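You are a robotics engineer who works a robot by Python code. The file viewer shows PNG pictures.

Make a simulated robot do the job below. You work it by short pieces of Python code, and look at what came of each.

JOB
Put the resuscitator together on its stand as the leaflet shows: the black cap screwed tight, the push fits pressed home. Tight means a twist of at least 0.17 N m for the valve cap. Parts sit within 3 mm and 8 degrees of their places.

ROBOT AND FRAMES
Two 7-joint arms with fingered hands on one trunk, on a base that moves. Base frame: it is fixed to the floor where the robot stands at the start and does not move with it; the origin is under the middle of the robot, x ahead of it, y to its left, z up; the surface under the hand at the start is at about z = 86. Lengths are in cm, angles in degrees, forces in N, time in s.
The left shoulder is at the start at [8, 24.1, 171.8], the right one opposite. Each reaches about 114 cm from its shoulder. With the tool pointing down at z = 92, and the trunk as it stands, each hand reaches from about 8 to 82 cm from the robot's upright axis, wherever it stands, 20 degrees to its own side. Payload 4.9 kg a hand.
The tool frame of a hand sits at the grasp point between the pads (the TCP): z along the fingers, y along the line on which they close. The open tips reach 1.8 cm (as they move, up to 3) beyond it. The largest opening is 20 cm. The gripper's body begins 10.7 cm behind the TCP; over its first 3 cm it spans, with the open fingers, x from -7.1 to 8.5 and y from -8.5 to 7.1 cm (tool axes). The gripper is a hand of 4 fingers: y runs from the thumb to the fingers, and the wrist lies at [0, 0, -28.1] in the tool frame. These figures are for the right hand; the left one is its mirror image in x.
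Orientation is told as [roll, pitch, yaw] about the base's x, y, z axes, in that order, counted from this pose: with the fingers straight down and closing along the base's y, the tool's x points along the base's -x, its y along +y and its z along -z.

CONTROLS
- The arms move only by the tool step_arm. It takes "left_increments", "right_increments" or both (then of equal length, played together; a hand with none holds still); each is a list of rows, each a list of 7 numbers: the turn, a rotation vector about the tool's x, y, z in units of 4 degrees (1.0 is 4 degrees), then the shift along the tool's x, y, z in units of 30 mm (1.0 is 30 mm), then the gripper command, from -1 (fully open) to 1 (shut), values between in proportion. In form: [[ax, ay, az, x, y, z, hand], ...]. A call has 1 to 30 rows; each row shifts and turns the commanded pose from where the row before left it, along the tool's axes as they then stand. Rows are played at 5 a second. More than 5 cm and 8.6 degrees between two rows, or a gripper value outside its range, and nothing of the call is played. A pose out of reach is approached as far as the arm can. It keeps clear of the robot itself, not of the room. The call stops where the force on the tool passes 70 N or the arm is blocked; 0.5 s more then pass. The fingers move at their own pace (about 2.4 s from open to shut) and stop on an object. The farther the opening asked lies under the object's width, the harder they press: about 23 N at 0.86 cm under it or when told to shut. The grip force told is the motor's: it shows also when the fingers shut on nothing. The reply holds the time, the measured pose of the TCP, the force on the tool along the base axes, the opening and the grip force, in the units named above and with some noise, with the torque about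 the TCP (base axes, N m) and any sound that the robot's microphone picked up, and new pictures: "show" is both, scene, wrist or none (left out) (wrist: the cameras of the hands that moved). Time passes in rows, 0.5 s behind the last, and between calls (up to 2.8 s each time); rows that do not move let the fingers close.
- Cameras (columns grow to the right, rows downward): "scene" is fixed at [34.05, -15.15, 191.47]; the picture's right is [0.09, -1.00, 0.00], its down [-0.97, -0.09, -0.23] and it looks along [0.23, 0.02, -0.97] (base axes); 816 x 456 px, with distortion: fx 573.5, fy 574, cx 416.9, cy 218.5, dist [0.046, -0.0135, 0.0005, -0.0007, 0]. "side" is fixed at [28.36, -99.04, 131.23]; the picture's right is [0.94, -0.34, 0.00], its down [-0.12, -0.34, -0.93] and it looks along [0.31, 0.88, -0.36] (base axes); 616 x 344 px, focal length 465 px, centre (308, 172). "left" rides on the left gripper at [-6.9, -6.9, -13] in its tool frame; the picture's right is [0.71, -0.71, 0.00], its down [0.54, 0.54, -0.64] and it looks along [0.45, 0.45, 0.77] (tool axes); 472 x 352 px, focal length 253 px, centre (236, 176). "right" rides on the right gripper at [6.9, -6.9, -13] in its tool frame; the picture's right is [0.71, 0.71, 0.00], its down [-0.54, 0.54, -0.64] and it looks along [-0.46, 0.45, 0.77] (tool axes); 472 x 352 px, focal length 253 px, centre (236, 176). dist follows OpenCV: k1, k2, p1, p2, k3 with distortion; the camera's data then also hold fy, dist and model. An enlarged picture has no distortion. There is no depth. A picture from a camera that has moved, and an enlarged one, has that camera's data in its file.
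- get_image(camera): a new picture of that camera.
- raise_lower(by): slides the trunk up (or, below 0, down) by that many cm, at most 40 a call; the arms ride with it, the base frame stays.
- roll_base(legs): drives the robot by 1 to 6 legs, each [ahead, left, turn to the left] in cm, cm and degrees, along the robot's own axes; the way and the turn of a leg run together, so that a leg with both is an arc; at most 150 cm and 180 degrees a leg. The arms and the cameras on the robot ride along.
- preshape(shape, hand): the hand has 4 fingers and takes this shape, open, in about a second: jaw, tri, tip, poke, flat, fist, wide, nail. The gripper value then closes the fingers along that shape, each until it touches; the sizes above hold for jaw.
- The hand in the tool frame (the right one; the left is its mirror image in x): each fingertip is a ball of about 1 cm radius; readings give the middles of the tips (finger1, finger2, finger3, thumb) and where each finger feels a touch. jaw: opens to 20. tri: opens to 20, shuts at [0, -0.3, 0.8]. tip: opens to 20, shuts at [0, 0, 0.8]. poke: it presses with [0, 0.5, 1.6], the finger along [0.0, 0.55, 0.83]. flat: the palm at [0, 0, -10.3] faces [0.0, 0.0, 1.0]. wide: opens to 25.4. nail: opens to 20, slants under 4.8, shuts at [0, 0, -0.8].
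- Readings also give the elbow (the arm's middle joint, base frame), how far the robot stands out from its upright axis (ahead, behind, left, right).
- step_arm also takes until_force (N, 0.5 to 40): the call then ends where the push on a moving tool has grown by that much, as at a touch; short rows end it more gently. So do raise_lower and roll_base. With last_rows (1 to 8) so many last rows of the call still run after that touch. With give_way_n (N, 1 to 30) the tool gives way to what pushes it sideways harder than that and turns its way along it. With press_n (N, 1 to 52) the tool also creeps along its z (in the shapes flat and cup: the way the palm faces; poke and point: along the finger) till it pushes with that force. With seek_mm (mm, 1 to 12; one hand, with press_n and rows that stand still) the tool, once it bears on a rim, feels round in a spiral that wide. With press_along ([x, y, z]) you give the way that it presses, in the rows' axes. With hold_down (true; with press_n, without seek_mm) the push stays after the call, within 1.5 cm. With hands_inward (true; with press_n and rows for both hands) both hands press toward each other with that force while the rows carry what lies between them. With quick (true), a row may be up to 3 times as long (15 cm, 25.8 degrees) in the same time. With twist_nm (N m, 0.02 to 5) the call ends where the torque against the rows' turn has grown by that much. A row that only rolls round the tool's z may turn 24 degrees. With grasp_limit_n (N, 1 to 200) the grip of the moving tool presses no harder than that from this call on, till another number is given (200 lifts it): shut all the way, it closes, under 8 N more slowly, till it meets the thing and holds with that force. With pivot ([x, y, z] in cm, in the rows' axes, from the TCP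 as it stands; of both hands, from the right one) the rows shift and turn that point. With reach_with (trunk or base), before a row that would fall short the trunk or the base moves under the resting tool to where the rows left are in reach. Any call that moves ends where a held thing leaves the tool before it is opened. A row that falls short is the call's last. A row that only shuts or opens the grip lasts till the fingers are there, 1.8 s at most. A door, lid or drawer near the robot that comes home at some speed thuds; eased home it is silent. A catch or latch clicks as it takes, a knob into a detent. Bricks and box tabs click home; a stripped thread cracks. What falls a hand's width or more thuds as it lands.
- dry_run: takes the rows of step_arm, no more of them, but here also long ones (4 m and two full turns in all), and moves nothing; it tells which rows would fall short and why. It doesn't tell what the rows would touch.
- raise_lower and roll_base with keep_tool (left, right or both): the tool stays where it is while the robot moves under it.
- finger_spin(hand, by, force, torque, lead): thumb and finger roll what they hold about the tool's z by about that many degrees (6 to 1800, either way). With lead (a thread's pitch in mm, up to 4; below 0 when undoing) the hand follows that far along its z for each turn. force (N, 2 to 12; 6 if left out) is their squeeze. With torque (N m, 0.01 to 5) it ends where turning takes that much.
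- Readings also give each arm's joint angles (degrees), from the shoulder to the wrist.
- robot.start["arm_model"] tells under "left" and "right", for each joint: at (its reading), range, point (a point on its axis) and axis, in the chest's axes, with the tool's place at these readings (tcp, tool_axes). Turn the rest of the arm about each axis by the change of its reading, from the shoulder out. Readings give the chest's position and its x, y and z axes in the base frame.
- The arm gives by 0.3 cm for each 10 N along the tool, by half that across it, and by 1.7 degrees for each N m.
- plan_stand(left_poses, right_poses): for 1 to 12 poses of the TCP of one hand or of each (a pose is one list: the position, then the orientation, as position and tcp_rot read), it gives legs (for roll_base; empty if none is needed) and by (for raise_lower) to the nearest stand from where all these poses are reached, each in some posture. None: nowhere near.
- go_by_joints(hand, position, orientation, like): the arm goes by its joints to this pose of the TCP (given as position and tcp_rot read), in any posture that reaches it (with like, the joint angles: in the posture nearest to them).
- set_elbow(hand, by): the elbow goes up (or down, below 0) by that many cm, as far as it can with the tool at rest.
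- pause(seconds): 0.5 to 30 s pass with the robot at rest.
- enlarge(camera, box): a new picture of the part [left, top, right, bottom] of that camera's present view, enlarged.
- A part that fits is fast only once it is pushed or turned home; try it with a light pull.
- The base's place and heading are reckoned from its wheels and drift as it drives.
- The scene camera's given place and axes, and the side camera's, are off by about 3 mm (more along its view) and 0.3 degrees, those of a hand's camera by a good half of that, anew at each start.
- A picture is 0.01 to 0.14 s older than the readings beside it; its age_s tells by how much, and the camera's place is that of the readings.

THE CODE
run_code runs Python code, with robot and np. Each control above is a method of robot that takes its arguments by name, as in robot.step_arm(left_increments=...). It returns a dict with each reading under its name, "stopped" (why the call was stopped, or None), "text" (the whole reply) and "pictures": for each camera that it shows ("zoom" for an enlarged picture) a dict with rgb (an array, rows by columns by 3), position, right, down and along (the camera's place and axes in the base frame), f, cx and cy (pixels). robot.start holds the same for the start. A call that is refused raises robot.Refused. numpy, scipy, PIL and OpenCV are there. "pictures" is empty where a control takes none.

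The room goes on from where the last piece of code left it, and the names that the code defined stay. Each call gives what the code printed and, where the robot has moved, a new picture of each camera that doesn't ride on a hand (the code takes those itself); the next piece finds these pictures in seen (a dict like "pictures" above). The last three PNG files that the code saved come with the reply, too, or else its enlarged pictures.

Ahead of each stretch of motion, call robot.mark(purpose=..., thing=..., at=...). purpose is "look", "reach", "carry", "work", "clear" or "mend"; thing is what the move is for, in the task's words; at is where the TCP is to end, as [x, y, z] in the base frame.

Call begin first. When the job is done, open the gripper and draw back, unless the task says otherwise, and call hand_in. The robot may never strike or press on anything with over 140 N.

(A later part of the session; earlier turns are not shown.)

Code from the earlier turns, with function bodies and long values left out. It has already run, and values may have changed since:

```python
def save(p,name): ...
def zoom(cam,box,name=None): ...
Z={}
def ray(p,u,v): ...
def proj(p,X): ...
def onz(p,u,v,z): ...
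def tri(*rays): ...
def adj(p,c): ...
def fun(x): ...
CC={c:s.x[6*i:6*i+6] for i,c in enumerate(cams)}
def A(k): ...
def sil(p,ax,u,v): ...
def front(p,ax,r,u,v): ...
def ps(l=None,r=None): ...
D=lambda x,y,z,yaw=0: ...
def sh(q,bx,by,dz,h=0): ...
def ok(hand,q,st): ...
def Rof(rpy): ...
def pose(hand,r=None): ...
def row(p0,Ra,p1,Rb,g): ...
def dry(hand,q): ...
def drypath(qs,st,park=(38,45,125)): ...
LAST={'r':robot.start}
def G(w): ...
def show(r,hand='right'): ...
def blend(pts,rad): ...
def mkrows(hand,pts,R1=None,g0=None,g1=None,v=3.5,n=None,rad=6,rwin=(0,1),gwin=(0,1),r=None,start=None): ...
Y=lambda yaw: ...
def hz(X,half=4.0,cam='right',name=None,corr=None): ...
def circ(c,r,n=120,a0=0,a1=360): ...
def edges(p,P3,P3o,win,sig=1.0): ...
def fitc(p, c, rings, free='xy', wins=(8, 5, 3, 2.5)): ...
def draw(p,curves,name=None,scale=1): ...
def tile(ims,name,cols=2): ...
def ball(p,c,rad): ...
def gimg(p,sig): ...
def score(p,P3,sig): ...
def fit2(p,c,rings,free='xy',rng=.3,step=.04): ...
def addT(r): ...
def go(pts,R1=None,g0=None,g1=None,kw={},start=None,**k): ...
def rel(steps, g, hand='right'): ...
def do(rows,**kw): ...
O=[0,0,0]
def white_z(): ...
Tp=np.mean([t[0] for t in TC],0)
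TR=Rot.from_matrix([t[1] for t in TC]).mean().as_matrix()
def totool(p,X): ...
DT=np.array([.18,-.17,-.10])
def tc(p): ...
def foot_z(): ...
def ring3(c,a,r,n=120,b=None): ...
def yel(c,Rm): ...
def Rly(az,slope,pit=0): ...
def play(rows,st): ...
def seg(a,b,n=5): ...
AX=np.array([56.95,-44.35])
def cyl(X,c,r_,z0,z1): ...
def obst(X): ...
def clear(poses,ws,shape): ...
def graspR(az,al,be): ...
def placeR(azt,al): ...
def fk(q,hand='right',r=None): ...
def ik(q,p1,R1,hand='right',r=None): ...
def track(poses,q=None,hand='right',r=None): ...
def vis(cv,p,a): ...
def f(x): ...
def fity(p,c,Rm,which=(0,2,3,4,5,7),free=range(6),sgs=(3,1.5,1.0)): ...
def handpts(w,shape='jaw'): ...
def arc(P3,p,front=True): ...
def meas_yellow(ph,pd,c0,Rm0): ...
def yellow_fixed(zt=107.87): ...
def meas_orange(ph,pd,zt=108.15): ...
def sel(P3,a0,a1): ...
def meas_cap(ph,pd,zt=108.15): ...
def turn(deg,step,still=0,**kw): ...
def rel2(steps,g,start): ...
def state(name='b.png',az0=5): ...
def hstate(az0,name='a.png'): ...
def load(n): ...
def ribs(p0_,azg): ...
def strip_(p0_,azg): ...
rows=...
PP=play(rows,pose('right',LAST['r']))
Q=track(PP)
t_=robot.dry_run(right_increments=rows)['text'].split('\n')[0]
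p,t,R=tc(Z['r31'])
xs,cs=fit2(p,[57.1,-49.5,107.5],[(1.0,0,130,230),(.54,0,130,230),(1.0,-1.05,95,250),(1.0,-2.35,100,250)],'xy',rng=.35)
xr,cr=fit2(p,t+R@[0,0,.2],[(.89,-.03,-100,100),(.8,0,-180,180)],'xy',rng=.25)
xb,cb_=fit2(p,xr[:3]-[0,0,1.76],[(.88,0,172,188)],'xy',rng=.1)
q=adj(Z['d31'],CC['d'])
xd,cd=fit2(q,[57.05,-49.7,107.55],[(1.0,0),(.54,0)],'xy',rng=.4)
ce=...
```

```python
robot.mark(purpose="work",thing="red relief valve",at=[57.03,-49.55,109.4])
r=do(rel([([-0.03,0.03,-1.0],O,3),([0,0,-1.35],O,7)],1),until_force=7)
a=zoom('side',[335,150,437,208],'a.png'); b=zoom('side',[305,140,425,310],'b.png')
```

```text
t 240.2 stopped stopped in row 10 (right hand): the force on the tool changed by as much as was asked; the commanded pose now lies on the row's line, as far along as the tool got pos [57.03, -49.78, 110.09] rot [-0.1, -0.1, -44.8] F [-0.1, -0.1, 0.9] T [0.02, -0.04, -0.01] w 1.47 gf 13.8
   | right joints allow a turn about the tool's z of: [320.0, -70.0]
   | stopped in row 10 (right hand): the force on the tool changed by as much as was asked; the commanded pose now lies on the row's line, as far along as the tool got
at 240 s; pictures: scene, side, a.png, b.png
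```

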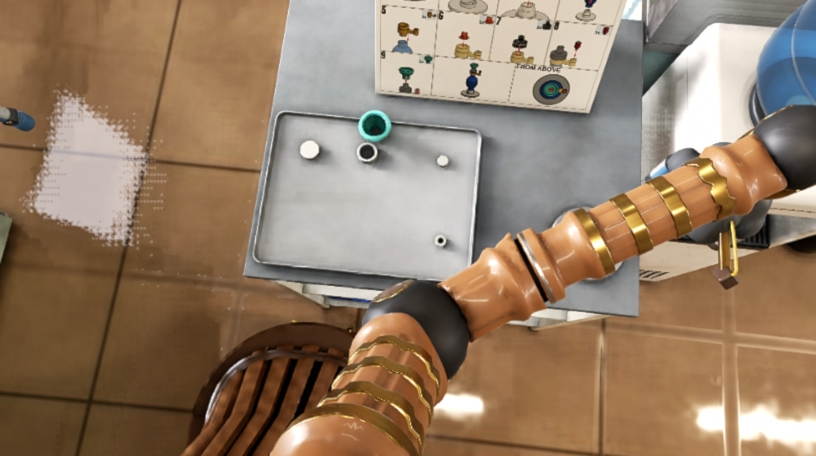

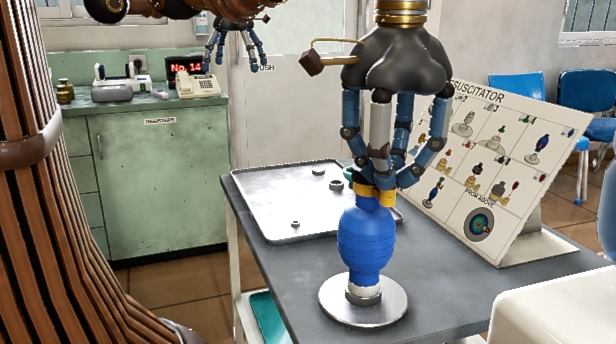

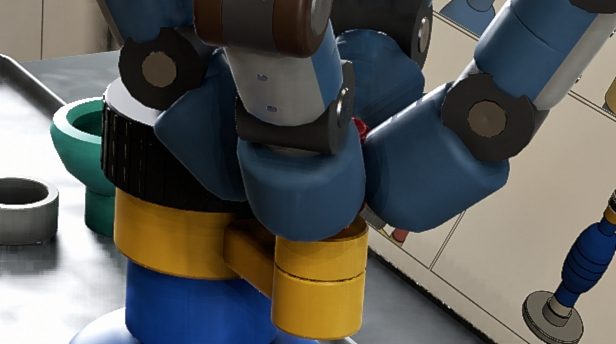

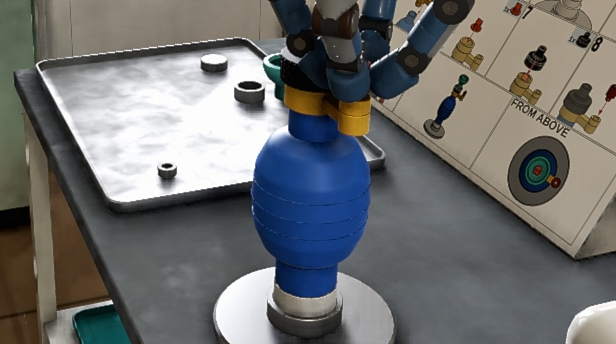

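```python
print(LAST['r']['text'])
a=hz([57.05,-49.6,108],3.0,name='a.png')
b=zoom('side',[350,165,425,215],'b.png')
c=zoom('side',[315,250,415,330],'c.png')
```

```text
time: 240.2
left_position: [58.84, 57.85, 109.23]
left_tcp_rot: [0.0, 0.1, 19.7]
left_force: [-1.4, 0.9, -0.4]
left_wrist_torque: [-0.02, 0.02, -0.01]
left_gripper_width: 20.0
left_grasp_force: 0.1
left_shape: jaw
left_fingertips: [[-10.98, 0.01, 0.79], [-0.01, 10.96, 0.83], [10.98, -0.04, 0.82], [0.0, -11.03, 0.86]]
left_joint angles: [5.8, -0.2, 20.4, 107.8, 0.1, -107.7, 84.0]
left_elbow: [21.96, 40.16, 129.11]
right_position: [57.03, -49.78, 110.09]
right_tcp_rot: [-0.1, -0.1, -44.8]
right_force: [-0.1, -0.1, 0.9]
right_wrist_torque: [0.02, -0.04, -0.01]
right_gripper_width: 1.47
right_grasp_force: 13.8
right_shape: jaw
right_fingertips: [[1.64, 0.0, 0.84], [0.05, 1.62, 0.76], [-1.51, -0.03, 0.75], [0.08, -1.64, 0.73]]
right_touch: [[0.91, -0.03, 0.79], [-0.01, 0.88, 0.85], [-0.82, -0.15, 0.81], [-0.07, -0.88, 0.67]]
right_joint angles: [3.6, 20.2, 54.4, 91.9, -16.6, -103.2, -105.8]
right_elbow: [35.31, -14.21, 132.46]
right joints allow a turn about the tool's z of: [320.0, -70.0]
trunk travel left (down, up): [-75.5, 8.5]
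robot x, y, heading: [10.34, 14.68, -0.4]
stands out: [60.0, 30.0, 55.4, 71.0]
chest position: [10.69, 14.36, 173.62]
chest axes: [[1.0, -0.0061, -0.003], [0.0061, 1.0, 0.0005], [0.003, -0.0006, 1.0]]
stopped in row 10 (right hand): the force on the tool changed by as much as was asked; the commanded pose now lies on the row's line, as far along as the tool got
at 240 s; pictures: a.png, b.png, c.png
```

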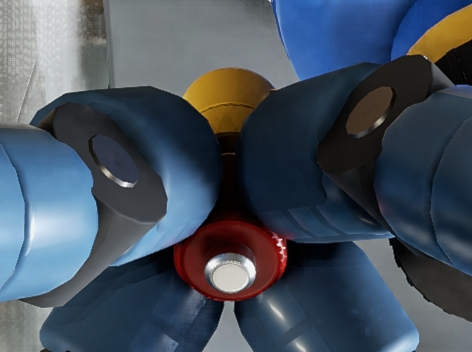

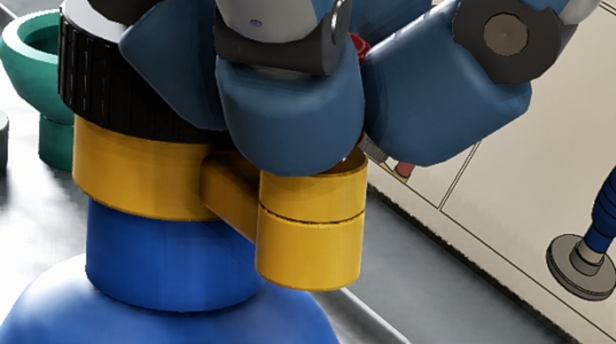

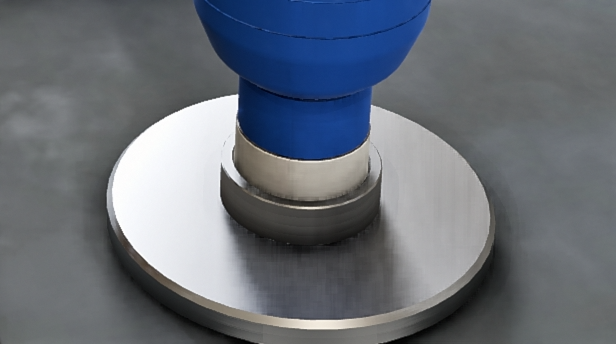

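```python
robot.mark(purpose="work",thing="red relief valve",at=[57.03,-49.57,109.5])
r=do(rel([([0,0.2,-0.15],O,2),([0,0,-1.05],O,9)],1),until_force=13)
print(r['right_touch'])
a=zoom('side',[335,150,437,208],'a.png'); b=zoom('side',[305,140,425,310],'b.png'); c=hz([57.05,-49.6,108],3.0,name='c.png')
```

```text
t 242.8 stopped stopped in row 10 (right hand): the force on the tool changed by as much as was asked; the commanded pose now lies on the row's line, as far along as the tool got pos [57.13, -49.55, 109.54] rot [-0.1, -0.2, -44.8] F [-0.1, 0.1, 2.0] T [-0.09, -0.02, -0.01] w 1.47 gf 14.2
   | right joints allow a turn about the tool's z of: [320.0, -70.0]
   | heard: snap
   | stopped in row 10 (right hand): the force on the tool changed by as much as was asked; the commanded pose now lies on the row's line, as far along as the tool got
[[0.88, 0.04, 0.82], [-0.08, 0.9, 0.68], [-0.93, -0.11, 0.77], [0.02, -0.9, 0.67]]
at 243 s; pictures: scene, side, a.png, b.png, c.png
```

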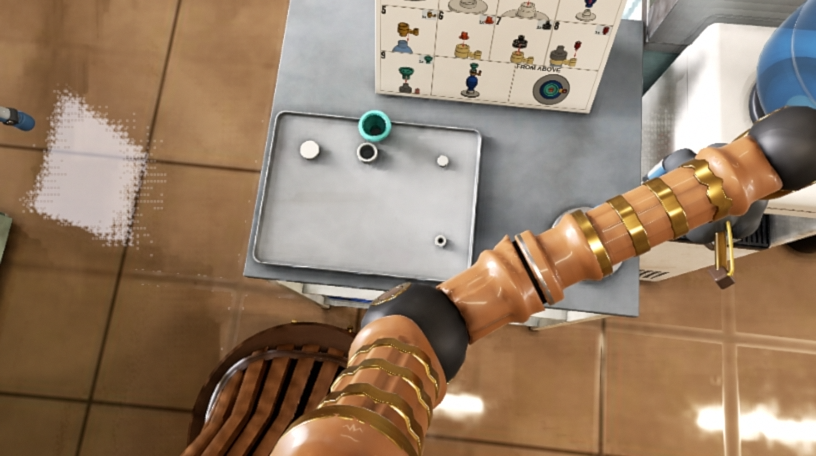

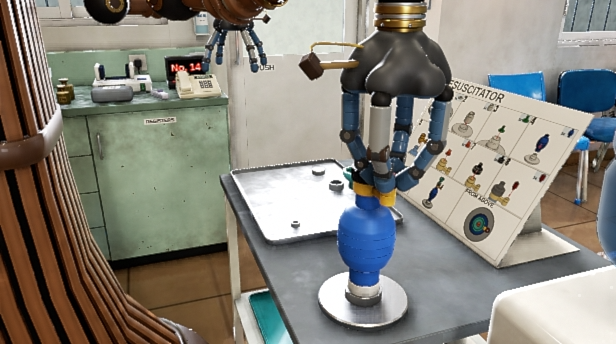

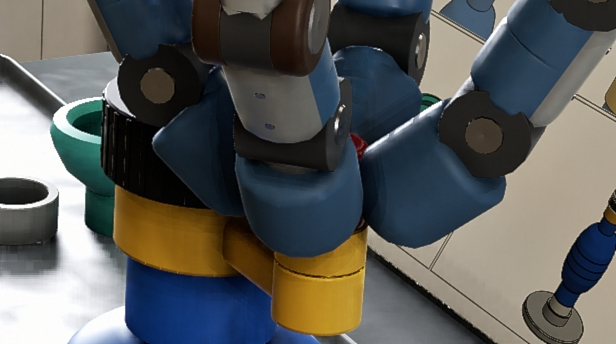

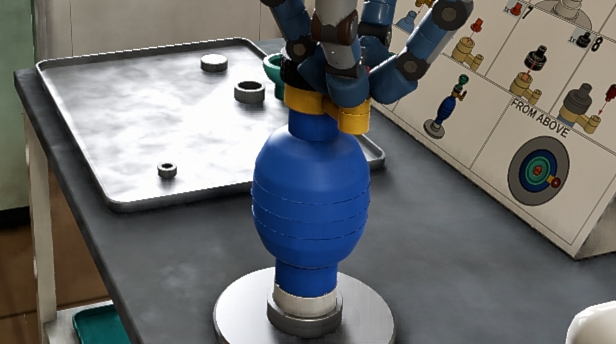

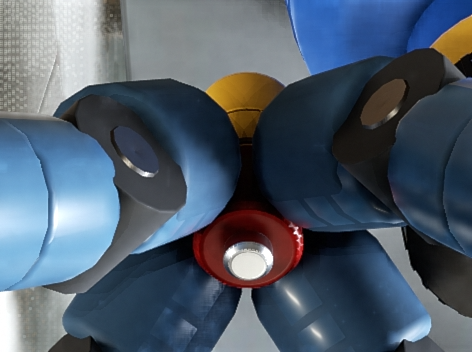

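```python
robot.mark(purpose="work",thing="red relief valve",at=[57.05,-49.55,109.95])
a0=zoom('side',[335,150,437,208],'a.png')
r=do(rel([([-0.06,0,0.45],O,3),(O,O,3)],1))
a1=zoom('side',[335,150,437,208],'b.png'); c=zoom('side',[315,250,415,330],'c.png')
```

```text
t 244.1 stopped None pos [57.06, -49.32, 109.8] rot [-0.1, -0.2, -44.8] F [0.4, -0.5, -1.9] T [-0.01, -0.04, 0.04] w 1.47 gf 13.9
   | right joints allow a turn about the tool's z of: [320.0, -70.0]
   mean F [-0.06, 0.32, -2.17]
at 244 s; pictures: scene, side, a.png, b.png, c.png
```

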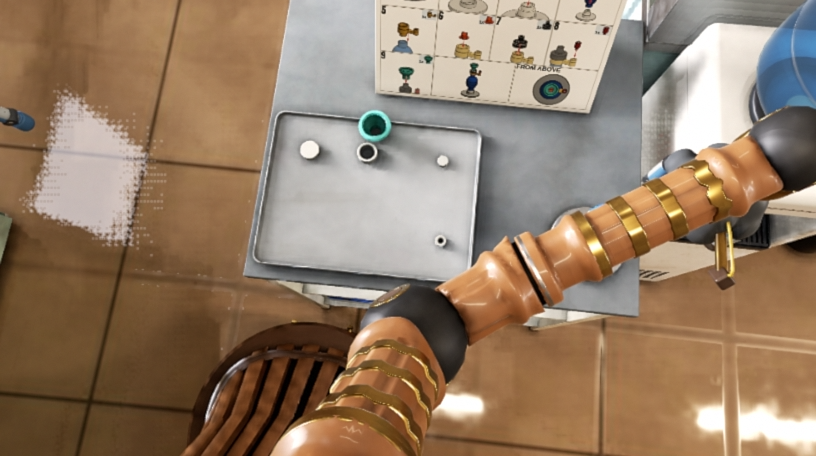

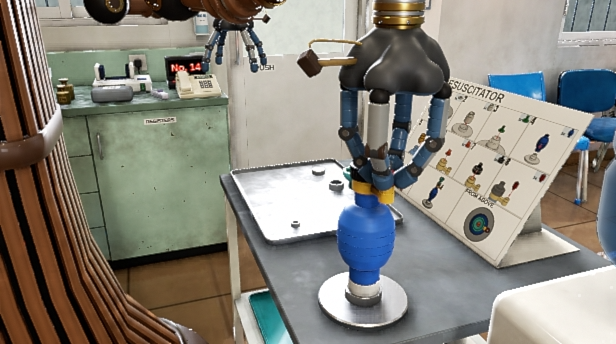

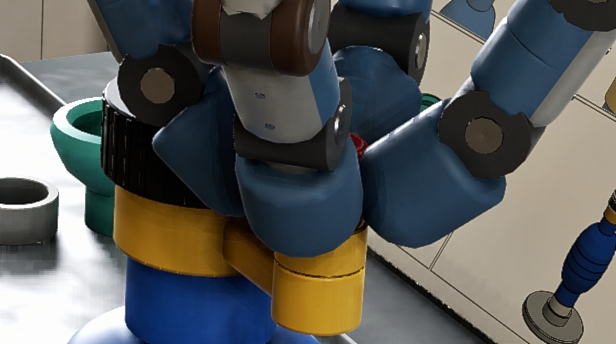

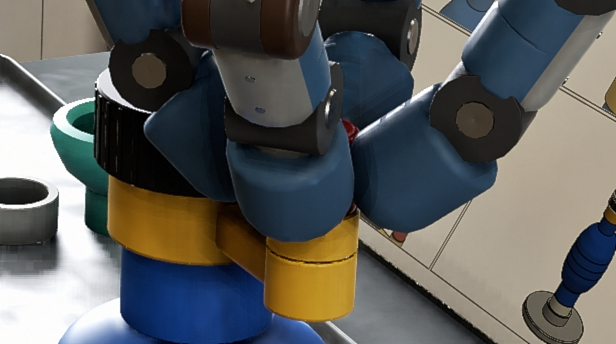

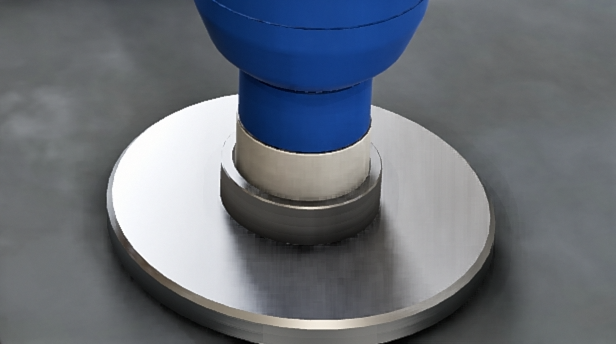

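```python
robot.mark(purpose="work",thing="red relief valve",at=[57.05,-49.55,109.55])
r=do(rel([([0,-0.2,-0.37],O,3),(O,O,2)],1))
robot.mark(purpose="clear",thing="red relief valve",at=[57.05,-49.55,109.55])
r=do(rel([(O,O,2)],G(2.2)))
print(r['right_fingertips'], r.get('right_touch'))
a1=zoom('side',[335,150,437,208],'a.png'); c=zoom('side',[315,250,415,330],'b.png'); c=hz([57.05,-49.6,108],3.0,name='c.png')
```

```text
t 245.2 stopped None pos [57.09, -49.64, 109.59] rot [0.0, -0.1, -44.8] F [0.4, 0.8, -1.1] T [0.02, 0.01, -0.04] w 1.47 gf 14.1
   | right joints allow a turn about the tool's z of: [320.0, -70.0]
   mean F [-0.53, 0.06, -1.15]
t 246.7 stopped None pos [57.09, -49.63, 109.6] rot [0.0, -0.1, -44.8] F [-0.2, 0.3, 0.5] T [-0.01, 0.0, -0.02] w 2.16 gf 0.0
   | right joints allow a turn about the tool's z of: [320.0, -70.0]
   mean F [-0.24, -0.06, 0.21]
[[1.98, 0.02, 0.82], [-0.07, 2.07, 0.76], [-2.03, -0.18, 0.76], [-0.02, -1.93, 0.74]] None
at 247 s; pictures: scene, side, a.png, b.png, c.png
```

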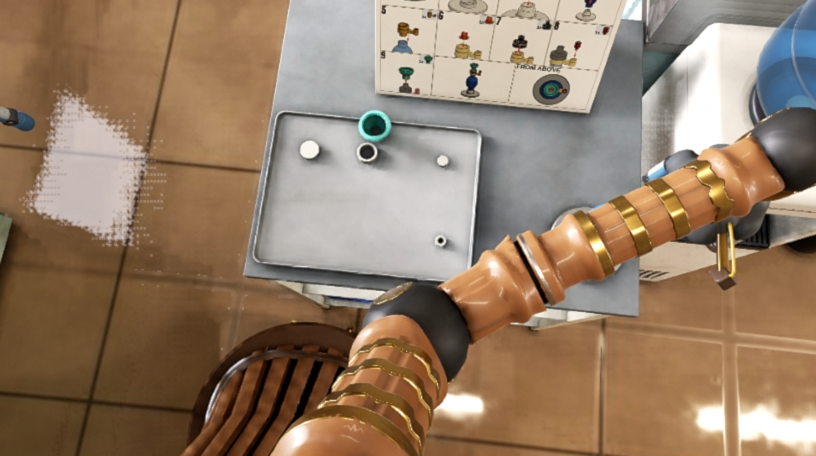

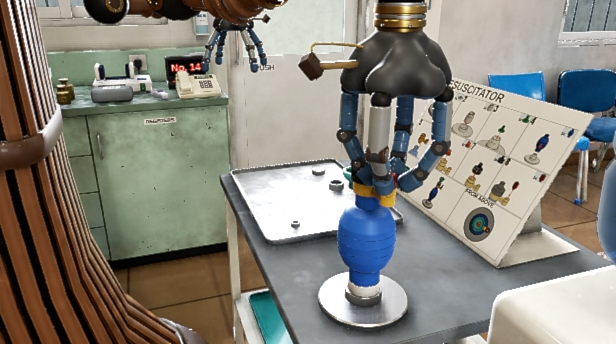

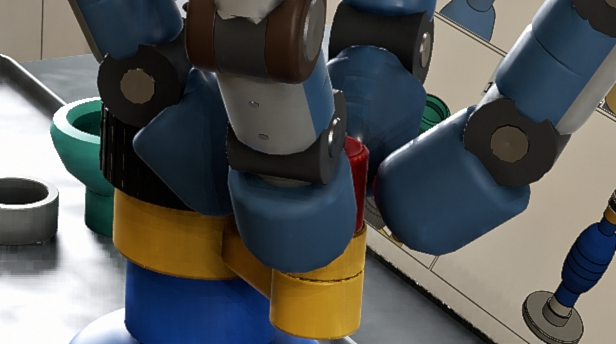

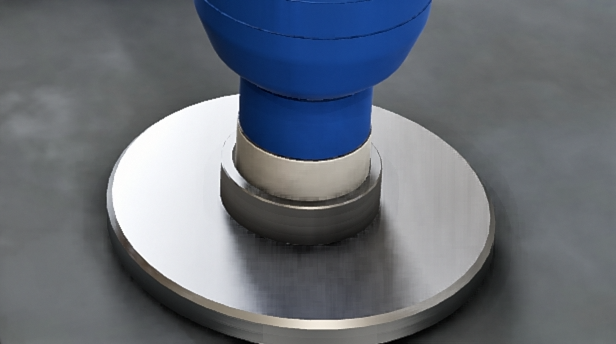

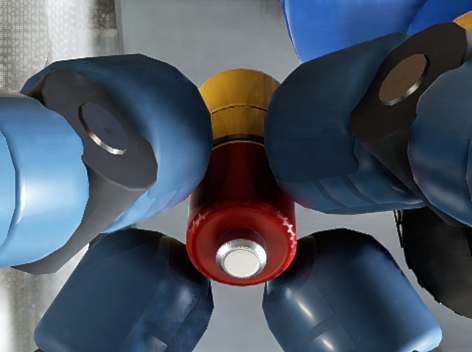

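```python
p=adj(zoom('scene',[335,95,415,170]),CC['s'])
x,cur=fit2(p,[74.7,-3.1,91.0],[(3.0,-0.4)],'xyr',rng=8)
print(x); draw(p,cur,'a.png',1)
pts=[[57.09,-49.63,115.0],[64,-41,116],[72,-16,107],[74.7,-3.1,100],[74.7,-3.1,95.5]]
rows=mkrows('right',pts,Y(-45),G(2.2),G(9),v=4.0,rad=3.5,gwin=(0.15,0.7))
PP=play(rows,pose('right',LAST['r'])); T=track(PP)
for (q,R),t in zip(PP,T): print(np.round(q,1),np.round(t,1))
print(robot.dry_run(right_increments=rows)['text'])
```

```text
[74.69692016 -3.04300847 91.          3.0652784 ]
[ 57.1 -49.6 110. ] [   4.3   20.7   53.7   90.8  -17.  -102.8 -105.7    0. ]
[ 57.1 -49.6 111.1] [   4.4   21.    53.6   92.   -17.3 -104.1 -106.     0. ]
[ 57.2 -49.5 112.8] [   4.3   21.6   53.3   93.8  -17.9 -106.3 -106.3    0. ]
[ 58.  -48.5 114.7] [   3.1   22.1   52.8   95.9  -18.4 -108.8 -105.4    0. ]
[ 59.9 -46.1 115.4] [   0.1   22.    52.4   96.9  -18.4 -109.8 -102.4    0. ]
[ 62.2 -43.3 115.7] [  -3.4   22.    52.    97.3  -18.3 -110.2  -98.5    0. ]
[ 64.1 -40.1 115.5] [  -7.2   21.4   51.7   97.5  -17.8 -110.2  -94.3    0. ]
[ 65.3 -36.8 114.5] [ -11.5   19.8   51.8   97.7  -16.4 -109.5  -89.7    0. ]
[ 66.4 -33.5 113.3] [ -15.7   18.3   51.8   97.6  -15.1 -108.5  -85.     0. ]
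[ 67.5 -30.2 112.1] [ -19.6   17.    51.5   97.   -13.9 -107.3  -80.4    0. ]
[ 68.5 -26.9 110.9] [ -23.2   16.2   51.1   96.1  -13.  -106.   -75.9    0. ]
[ 69.6 -23.5 109.7] [ -26.4   15.7   50.5   94.7  -12.4 -104.5  -71.6    0. ]
[ 70.7 -20.2 108.5] [ -29.3   15.6   49.7   92.9  -12.2 -102.9  -67.5    0. ]
[ 71.7 -16.9 107.3] [ -31.8   15.9   48.9   90.6  -12.1 -101.   -63.7    0. ]
[ 72.5 -13.7 105.7] [-34.2  16.2  48.2  87.9 -12.2 -98.7 -60.1   0. ]
[ 73.2 -10.5 104. ] [-36.3  16.8  47.5  84.8 -12.3 -96.2 -56.7   0. ]
[ 73.8  -7.3 102.3] [-37.9  17.7  46.7  81.1 -12.8 -93.4 -53.5   0. ]
[ 74.4  -4.7 100.7] [-39.   18.7  46.1  77.5 -13.4 -90.7 -51.1   0. ]
[74.6 -3.4 98.7] [-39.   19.6  45.9  73.6 -13.9 -87.6 -49.9   0. ]
[74.7 -3.1 97. ] [-38.5  20.1  45.9  70.5 -14.3 -85.  -49.7   0. ]
[74.7 -3.1 95.9] [-38.   20.3  45.9  68.6 -14.5 -83.4 -49.7   0. ]
[74.7 -3.1 95.5] [-37.8  20.4  45.9  67.9 -14.6 -82.7 -49.7   0. ]
every row is in reach
right fingertips at the last pose, as now bent (base frame): [[73.3, -1.7, 94.7], [76.1, -1.7, 94.7], [76.0, -4.6, 94.7], [73.3, -4.5, 94.7]]
at 247 s; pictures: scene, side, a.png
```

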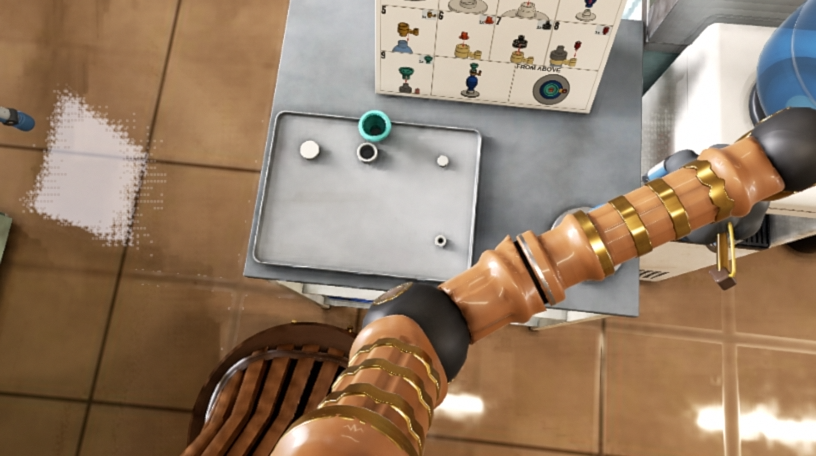

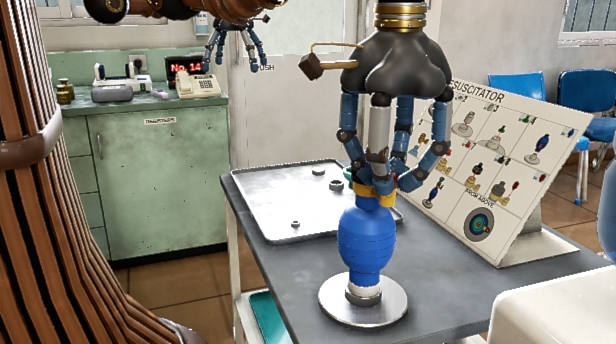

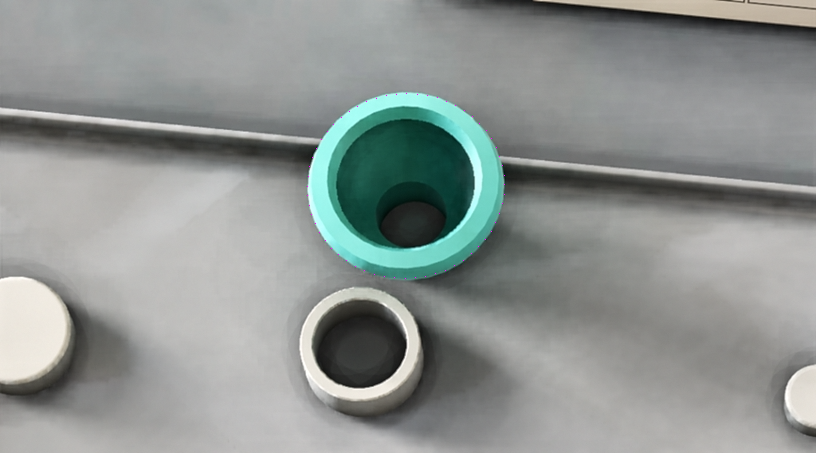

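```python
robot.mark(purpose="reach",thing="teal mask",at=[74.7,-3.05,91.4])
pts=[[57.09,-49.63,115.4],[64,-41,116],[72,-16,107],[74.7,-3.05,100],[74.7,-3.05,95.0]]
r=go(pts,Y(-45),G(2.2),G(8.5),v=3.8,rad=3.0,gwin=(0.15,0.7))
pic=hz([74.7,-3.05,90],4.5)
p,t,R=tc(pic)
x,cur=fit2(p,[74.7,-3.05,91.0],[(3.03,-0.4),(2.7,0),(2.2,0)],'xyr',rng=.5)
print(x,t); draw(p,cur,'a.png',2)
s=zoom('side',[320,130,420,215],'b.png')
```

```text
t 252.5 stopped None pos [74.55, -2.85, 94.92] rot [-0.1, -0.2, -44.8] F [-0.4, 0.4, 0.7] T [-0.02, 0.01, -0.01] w 8.54 gf 0.0
   | right joints allow a turn about the tool's z of: [250.0, -130.0]
[74.58783552 -3.09614532 91.          2.98421444  2.73609817  2.12633395] [74.5466597  -2.91221565 95.09589855]
at 253 s; pictures: scene, side, a.png, b.png
```

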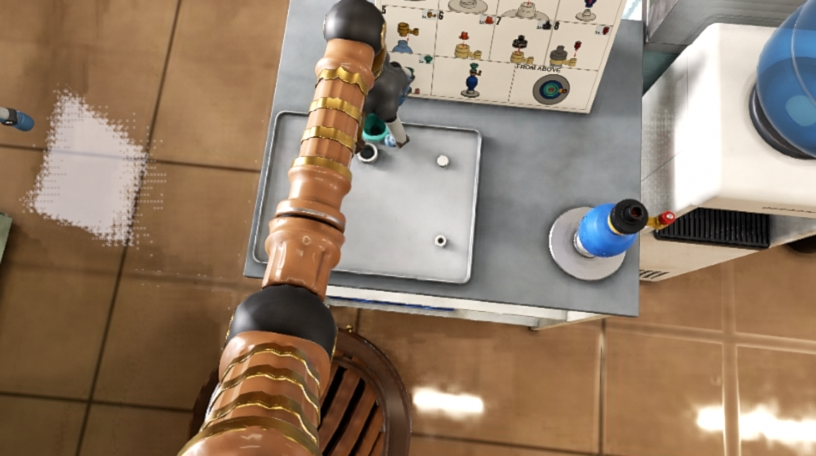

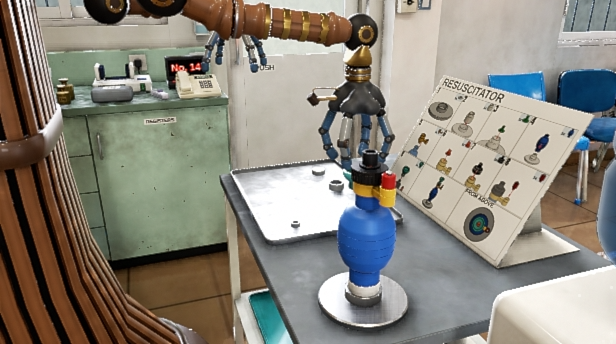

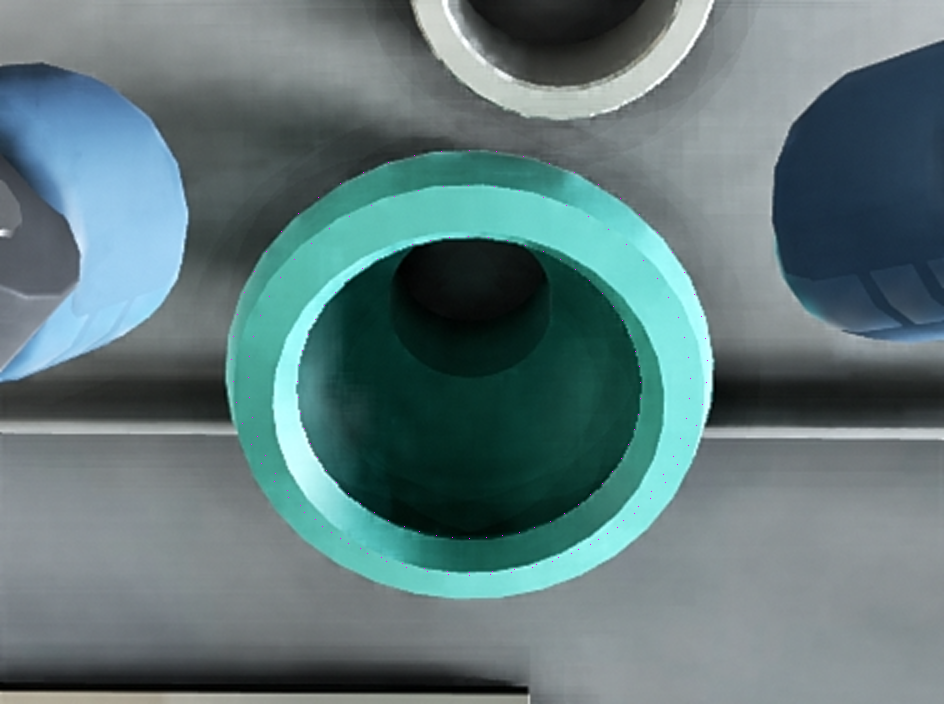

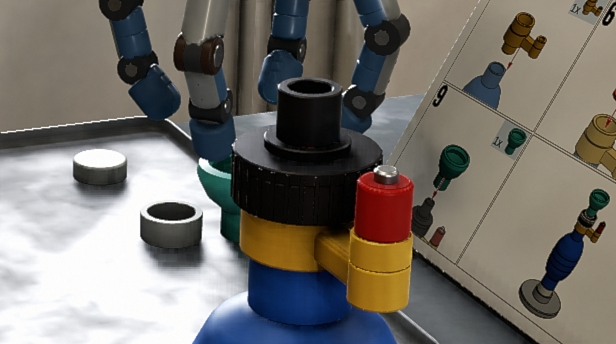

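```python
ps=adj(zoom('side',[345,140,405,180]),CC['d']); pc=adj(zoom('scene',[600,190,680,240]),CC['s'])
xs,cs=fit2(ps,[57.05,-44.35,110.85],[(1.1,0),(0.8,0)],'xyr',rng=.4); xc,cc=fit2(pc,[57.05,-44.35,110.85],[(1.1,0),(0.8,0)],'xyr',rng=.4)
print(xs,xc); draw(ps,cs,'a.png'); draw(pc,cc,'b.png'); PS0=ps
robot.mark(purpose="reach",thing="teal mask",at=[74.6,-3.05,91.4])
r=do(rel([([0.04,-0.17,-2.2],O,3),([0,0,-1.35],O,3)],G(8.0)),until_force=6)
pic=hz([74.6,-3.05,90.5],4.5)
p,t,R=tc(pic)
x,cur=fit2(p,[74.6,-3.1,91.0],[(2.7,0),(2.35,0)],'xyr',rng=.3)
print(x,t); draw(p,cur,'c.png',2)
```

```text
[ 57.02591201 -44.42145667 110.85         1.04992432   0.79042914] [ 57.00506381 -44.63302803 110.85         1.10531419   0.74933443]
t 254.4 stopped None pos [74.99, -3.24, 91.43] rot [-0.1, -0.2, -44.8] F [0.1, -0.3, 0.1] T [0.0, -0.05, -0.04] w 7.82 gf 0.1
   | right joints allow a turn about the tool's z of: [250.0, -130.0]
[74.99928369 -3.04111615 91.          2.47296336  2.47272791] [74.77848336 -3.10759024 91.6423972 ]
at 254 s; pictures: scene, side, a.png, b.png, c.png
```

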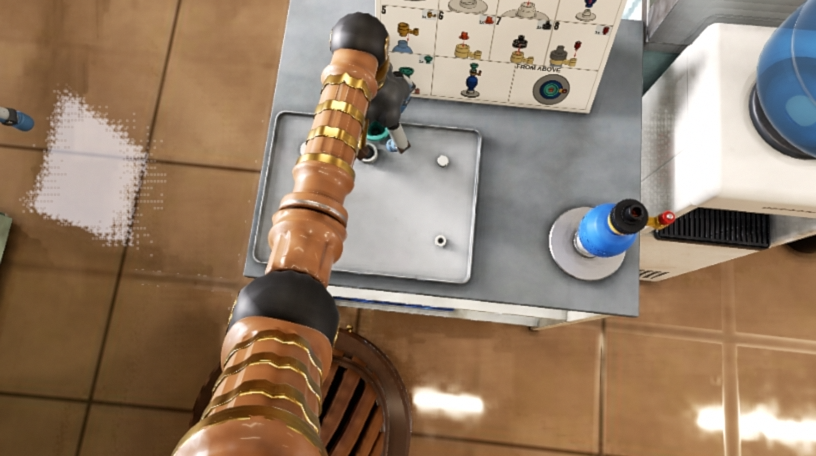

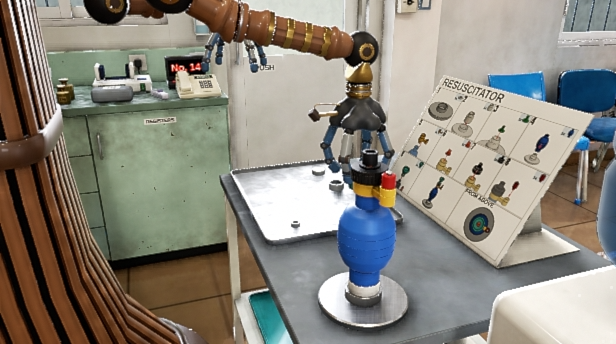

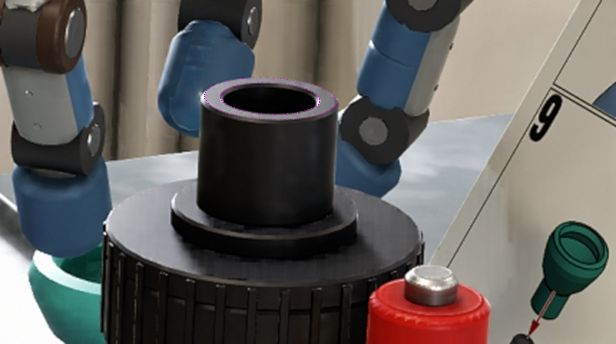

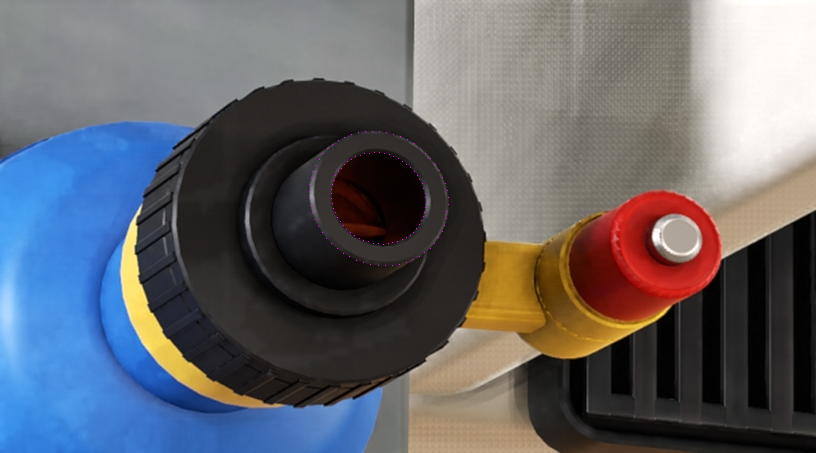

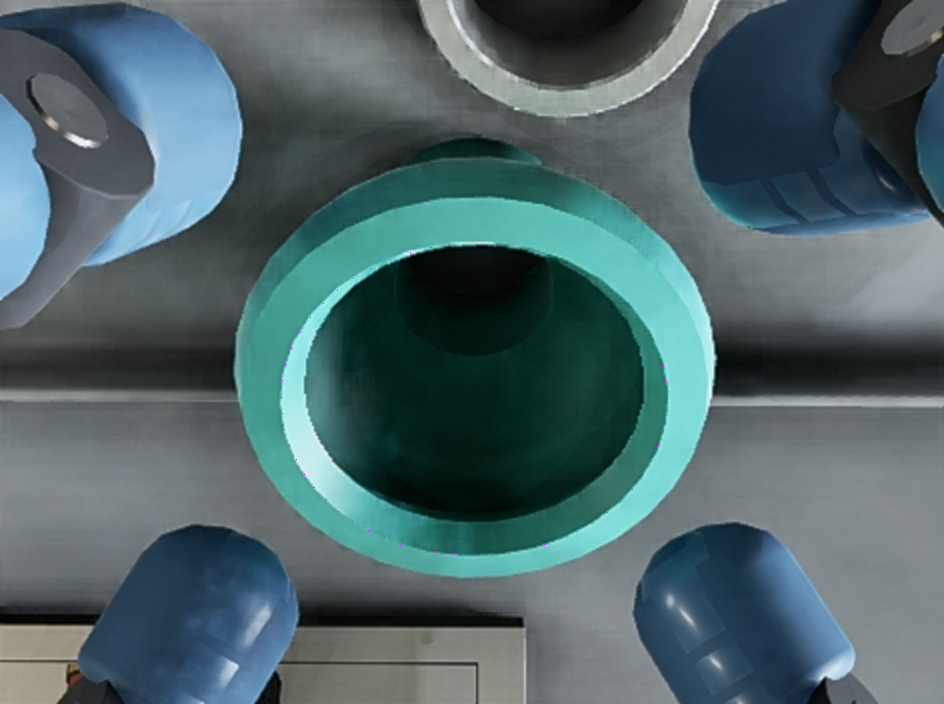

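```python
pic=hz([74.6,-3.05,90.5],4.5)
p,t,R=tc(pic); print(t, LAST['r']['right_position'])
allc=[]
for (rr,dz,c) in [(2.47,0,[75.0,-3.04]),(2.98,-0.4,[75.0,-3.04]),(2.15,-0.35,[75.0,-3.04])]:
    x,cur=fit2(p,[*c,91.0],[(rr,dz)],'xyr',rng=.2); print(rr,dz,x, x[:2]-t[:2]); allc+=cur
draw(p,allc,'a.png',2)
```

```text
[74.77848336 -3.10759024 91.6423972 ] [74.99, -3.24, 91.43]
2.47 0 [74.99905886 -3.04090247 91.          2.47282307] [0.22057549 0.06668777]
2.98 -0.4 [74.87856355 -2.84641678 91.          2.94075243] [0.10008019 0.26117346]
2.15 -0.35 [74.93850456 -3.03864348 91.          2.20440138] [0.16002119 0.06894676]
at 254 s; pictures: a.png
```

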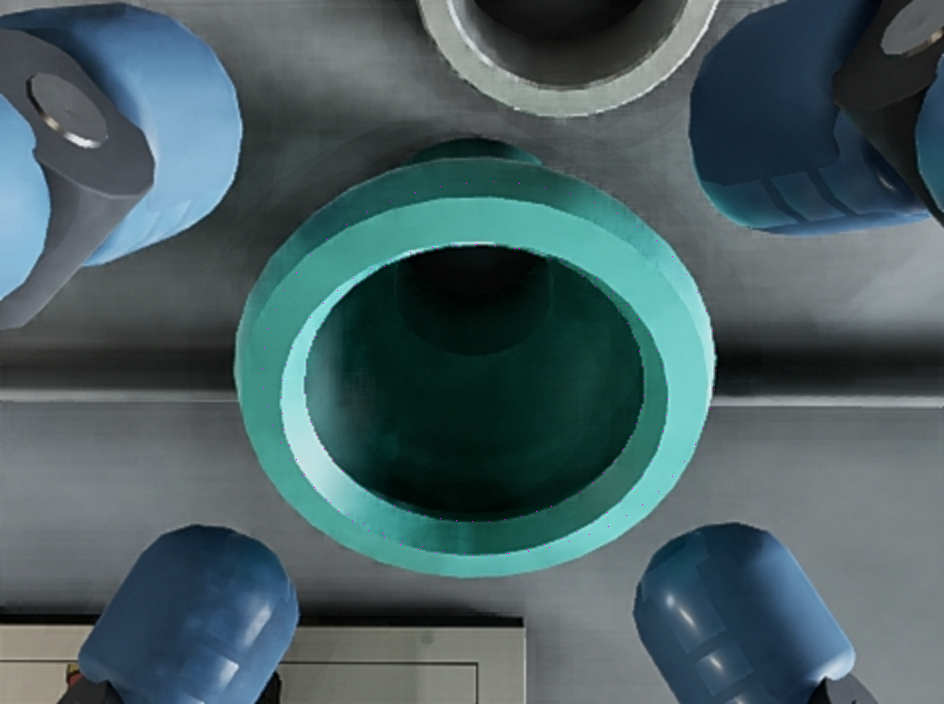

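```python
print(TR,Tp,DT)
g=robot.get_image(camera='right'); print(g['text']); 
print({k:v for k,v in g['pictures']['right'].items() if k!='rgb'})
print({k:v for k,v in LAST['r']['pictures']['right'].items() if k!='rgb'})
print(tc(LAST['r']['pictures']['right'])[1])
ps=adj(zoom('side',[320,150,400,200]),CC['d'])
cur=[circ(np.array([74.8,-3.05,z]),r_,120) for r_,z in [(2.47,91.0),(2.98,90.6),(2.98,90.1),(1.48,88.17),(1.48,86.45)]]
draw(ps,cur,'a.png',2)
```

```text
[[ 0.70721702 -0.54149929 -0.45455759]
 [ 0.70699648  0.54145341  0.45495514]
 [-0.00023613 -0.64312264  0.76576316]] [  6.77103563  -6.87441067 -12.92339958] [ 0.18 -0.17 -0.1 ]
taken
{'position': array([ 65.11,  -3.17, 104.55]), 'right': array([-0.0037,  1.    , -0.0032]), 'down': array([0.7647, 0.0049, 0.6443]), 'along': array([ 0.6443, -0.0001, -0.7647]), 'f': 252.7, 'cx': 236.0, 'cy': 176.0, 'age_s': 0.039}
{'position': array([ 65.11,  -3.17, 104.55]), 'right': array([-0.0037,  1.    , -0.0032]), 'down': array([0.7647, 0.0049, 0.6443]), 'along': array([ 0.6443, -0.0001, -0.7647]), 'f': 252.7, 'cx': 236.0, 'cy': 176.0, 'age_s': 0.039}
[74.77848336 -3.10759024 91.6423972 ]
at 254 s; pictures: a.png
```

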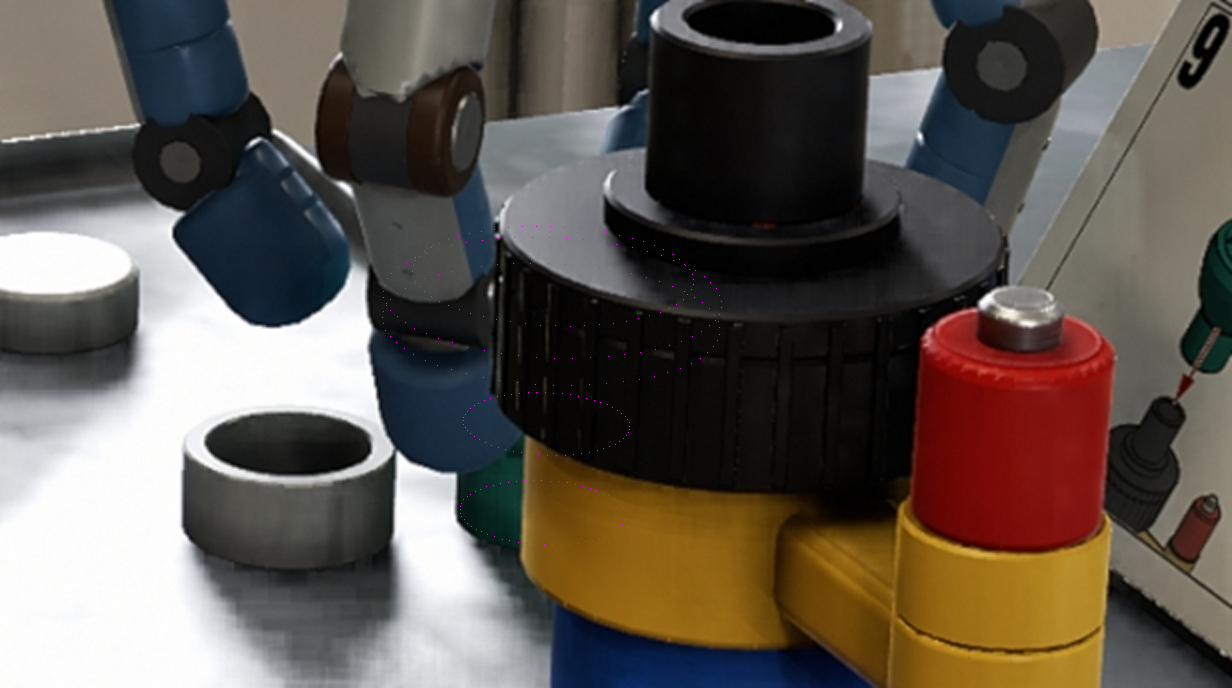

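```python
robot.mark(purpose="reach",thing="teal mask",at=[74.85,-3.05,91.25])
rows=rel([([0.08,0.06,-0.2],O,1)],G(7.0))+rel([(O,O,2)],1)
r=do(rows,grasp_limit_n=16)
print(r['right_fingertips'], r.get('right_touch'))
pic=hz([74.8,-3.05,90.0],4.8)
p,t,R=tc(pic); print(t)
allc=[]
for (rr,dz,c) in [(2.47,0,[75.0,-3.04]),(2.18,-0.35,[75.0,-3.04])]:
    x,cur=fit2(p,[*c,91.0],[(rr,dz)],'xyr',rng=.3); print(rr,dz,x, x[:2]-t[:2]); allc+=cur
draw(p,allc,'a.png',2)
```

```text
t 256.0 stopped None pos [74.92, -3.18, 91.25] rot [-0.1, -0.2, -44.8] F [-0.2, -0.1, -0.4] T [0.02, 0.01, -0.03] w 5.27 gf 15.6
   | right joints allow a turn about the tool's z of: [250.0, -130.0]
   mean F [-0.02, 0.0, 0.37]
[[3.7, 0.11, 0.8], [-0.06, 3.95, 0.81], [-3.62, -0.06, 0.78], [0.0, -3.4, 0.8]] [[3.12, 0.23, 0.53], [-0.23, 3.21, 0.63], [-2.96, -0.1, 0.56], [0.14, -2.76, 0.6]]
[74.99158245 -2.99738516 91.20725248]
2.47 0 [75.35598065 -2.82975667 91.          2.45444749] [0.3643982  0.16762849]
2.18 -0.35 [75.29986622 -2.82572154 91.          2.18493166] [0.30828376 0.17166362]
at 256 s; pictures: scene, side, a.png
```

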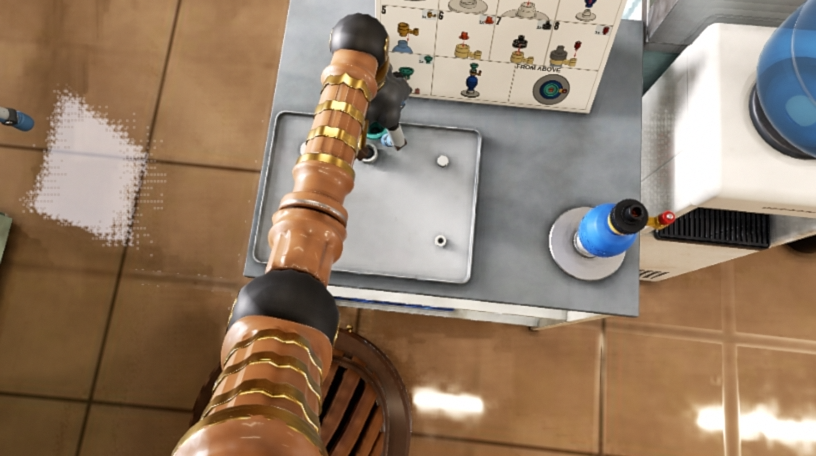

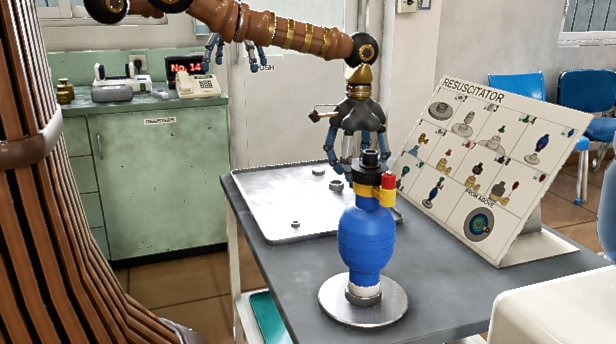

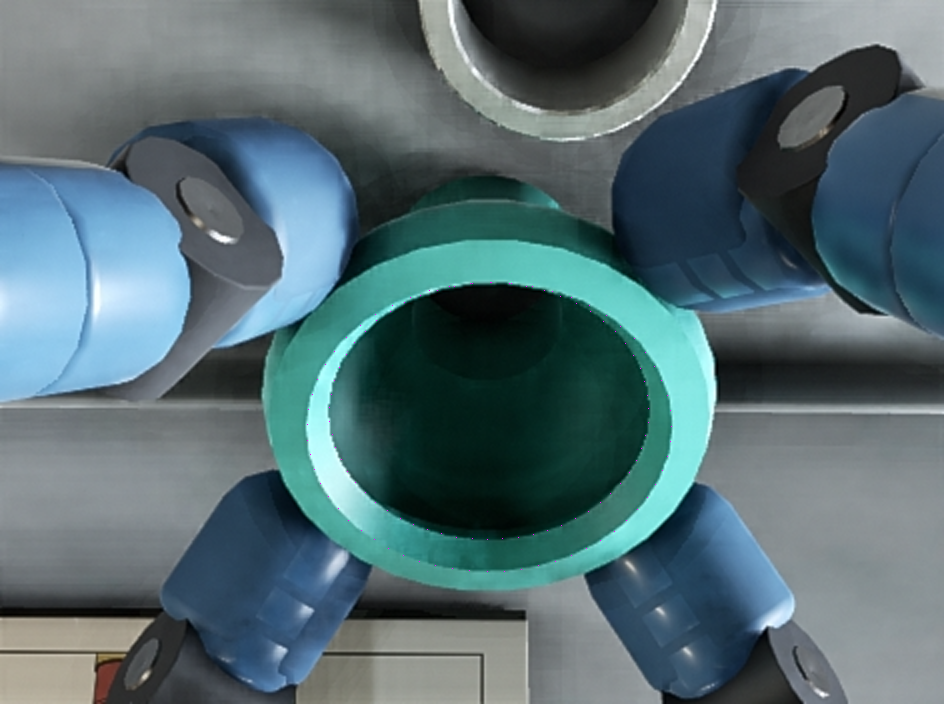

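```python
pts=[[74.92,-3.15,99],[72.5,-17,111],[65,-37,117.4],[56.83,-44.8,117.2],[56.83,-44.8,116.6]]
rows=mkrows('right',pts,Y(-45),1,None,v=3.6,rad=5)
PP=play(rows,pose('right',LAST['r'])); T=track(PP)
for (q,R),t in zip(PP,T): print(np.round(q,1),np.round(t,1))
print(robot.dry_run(right_increments=rows)['text'])
```

```text
[74.9 -3.2 91.6] [-34.2  21.6  44.   60.1 -15.3 -76.4 -49.5   0. ]
[74.9 -3.2 92.4] [-34.8  21.2  44.   62.  -15.  -77.9 -49.5   0. ]
[74.9 -3.2 93.8] [-35.7  20.6  44.   64.8 -14.5 -80.2 -49.4   0. ]
[74.9 -3.3 95.8] [-36.7  19.9  44.1  68.6 -13.9 -83.3 -49.5   0. ]
[74.8 -3.9 98.2] [-37.4  19.1  44.2  73.1 -13.3 -87.  -50.    0. ]
[ 74.5  -5.5 100.8] [-37.3  18.2  44.5  77.9 -12.7 -91.  -51.5   0. ]
[ 74.1  -7.8 103. ] [-36.3  17.4  45.   82.1 -12.3 -94.5 -53.8   0. ]
[ 73.7 -10.2 105.1] [-35.   17.   45.5  85.7 -12.1 -97.6 -56.4   0. ]
[ 73.3 -12.6 107.2] [ -33.3   16.8   46.    88.9  -12.3 -100.5  -59.1    0. ]
[ 72.8 -15.1 109.2] [ -31.4   16.9   46.4   91.8  -12.5 -103.3  -62.1    0. ]
[ 72.1 -17.8 110.9] [ -29.3   17.    46.9   94.2  -12.8 -105.6  -65.4    0. ]
[ 71.1 -20.7 112.2] [ -26.9   16.9   47.6   96.2  -13.  -107.4  -68.8    0. ]
[ 70.  -23.6 113.1] [ -24.4   16.9   48.2   97.8  -13.2 -108.8  -72.3    0. ]
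[ 68.9 -26.5 114. ] [ -21.7   17.2   48.8   99.   -13.6 -110.   -76.     0. ]
[ 67.9 -29.4 115. ] [ -18.7   17.7   49.4  100.   -14.3 -111.1  -79.9    0. ]
[ 66.8 -32.3 115.9] [ -15.5   18.6   49.8  100.5  -15.2 -112.1  -84.     0. ]
[ 65.5 -35.2 116.7] [ -12.3   19.3   50.2  101.   -16.  -112.9  -88.     0. ]
[ 63.7 -37.9 117.2] [  -9.4   19.5   50.8  101.7  -16.4 -113.5  -91.8    0. ]
[ 61.7 -40.1 117.3] [  -7.    19.2   51.5  102.5  -16.3 -113.9  -95.     0. ]
[ 59.9 -41.8 117.3] [  -5.2   18.7   52.2  103.1  -16.1 -114.1  -97.5    0. ]
[ 58.5 -43.2 117.2] [  -3.6   18.4   52.7  103.5  -15.9 -114.1  -99.5    0. ]
[ 57.5 -44.2 117.1] [  -2.4   18.2   52.9  103.6  -15.8 -114.1 -101.     0. ]
[ 56.9 -44.7 116.9] [  -1.7   18.    53.1  103.5  -15.6 -113.9 -101.8    0. ]
[ 56.8 -44.8 116.6] [  -1.6   17.8   53.   103.3  -15.4 -113.5 -101.7    0. ]
every row is in reach
right fingertips at the last pose, as now bent (base frame): [[54.0, -42.1, 115.6], [59.4, -42.1, 115.6], [59.1, -47.4, 115.7], [54.1, -47.2, 115.6]]
at 256 s; pictures: scene, side
```

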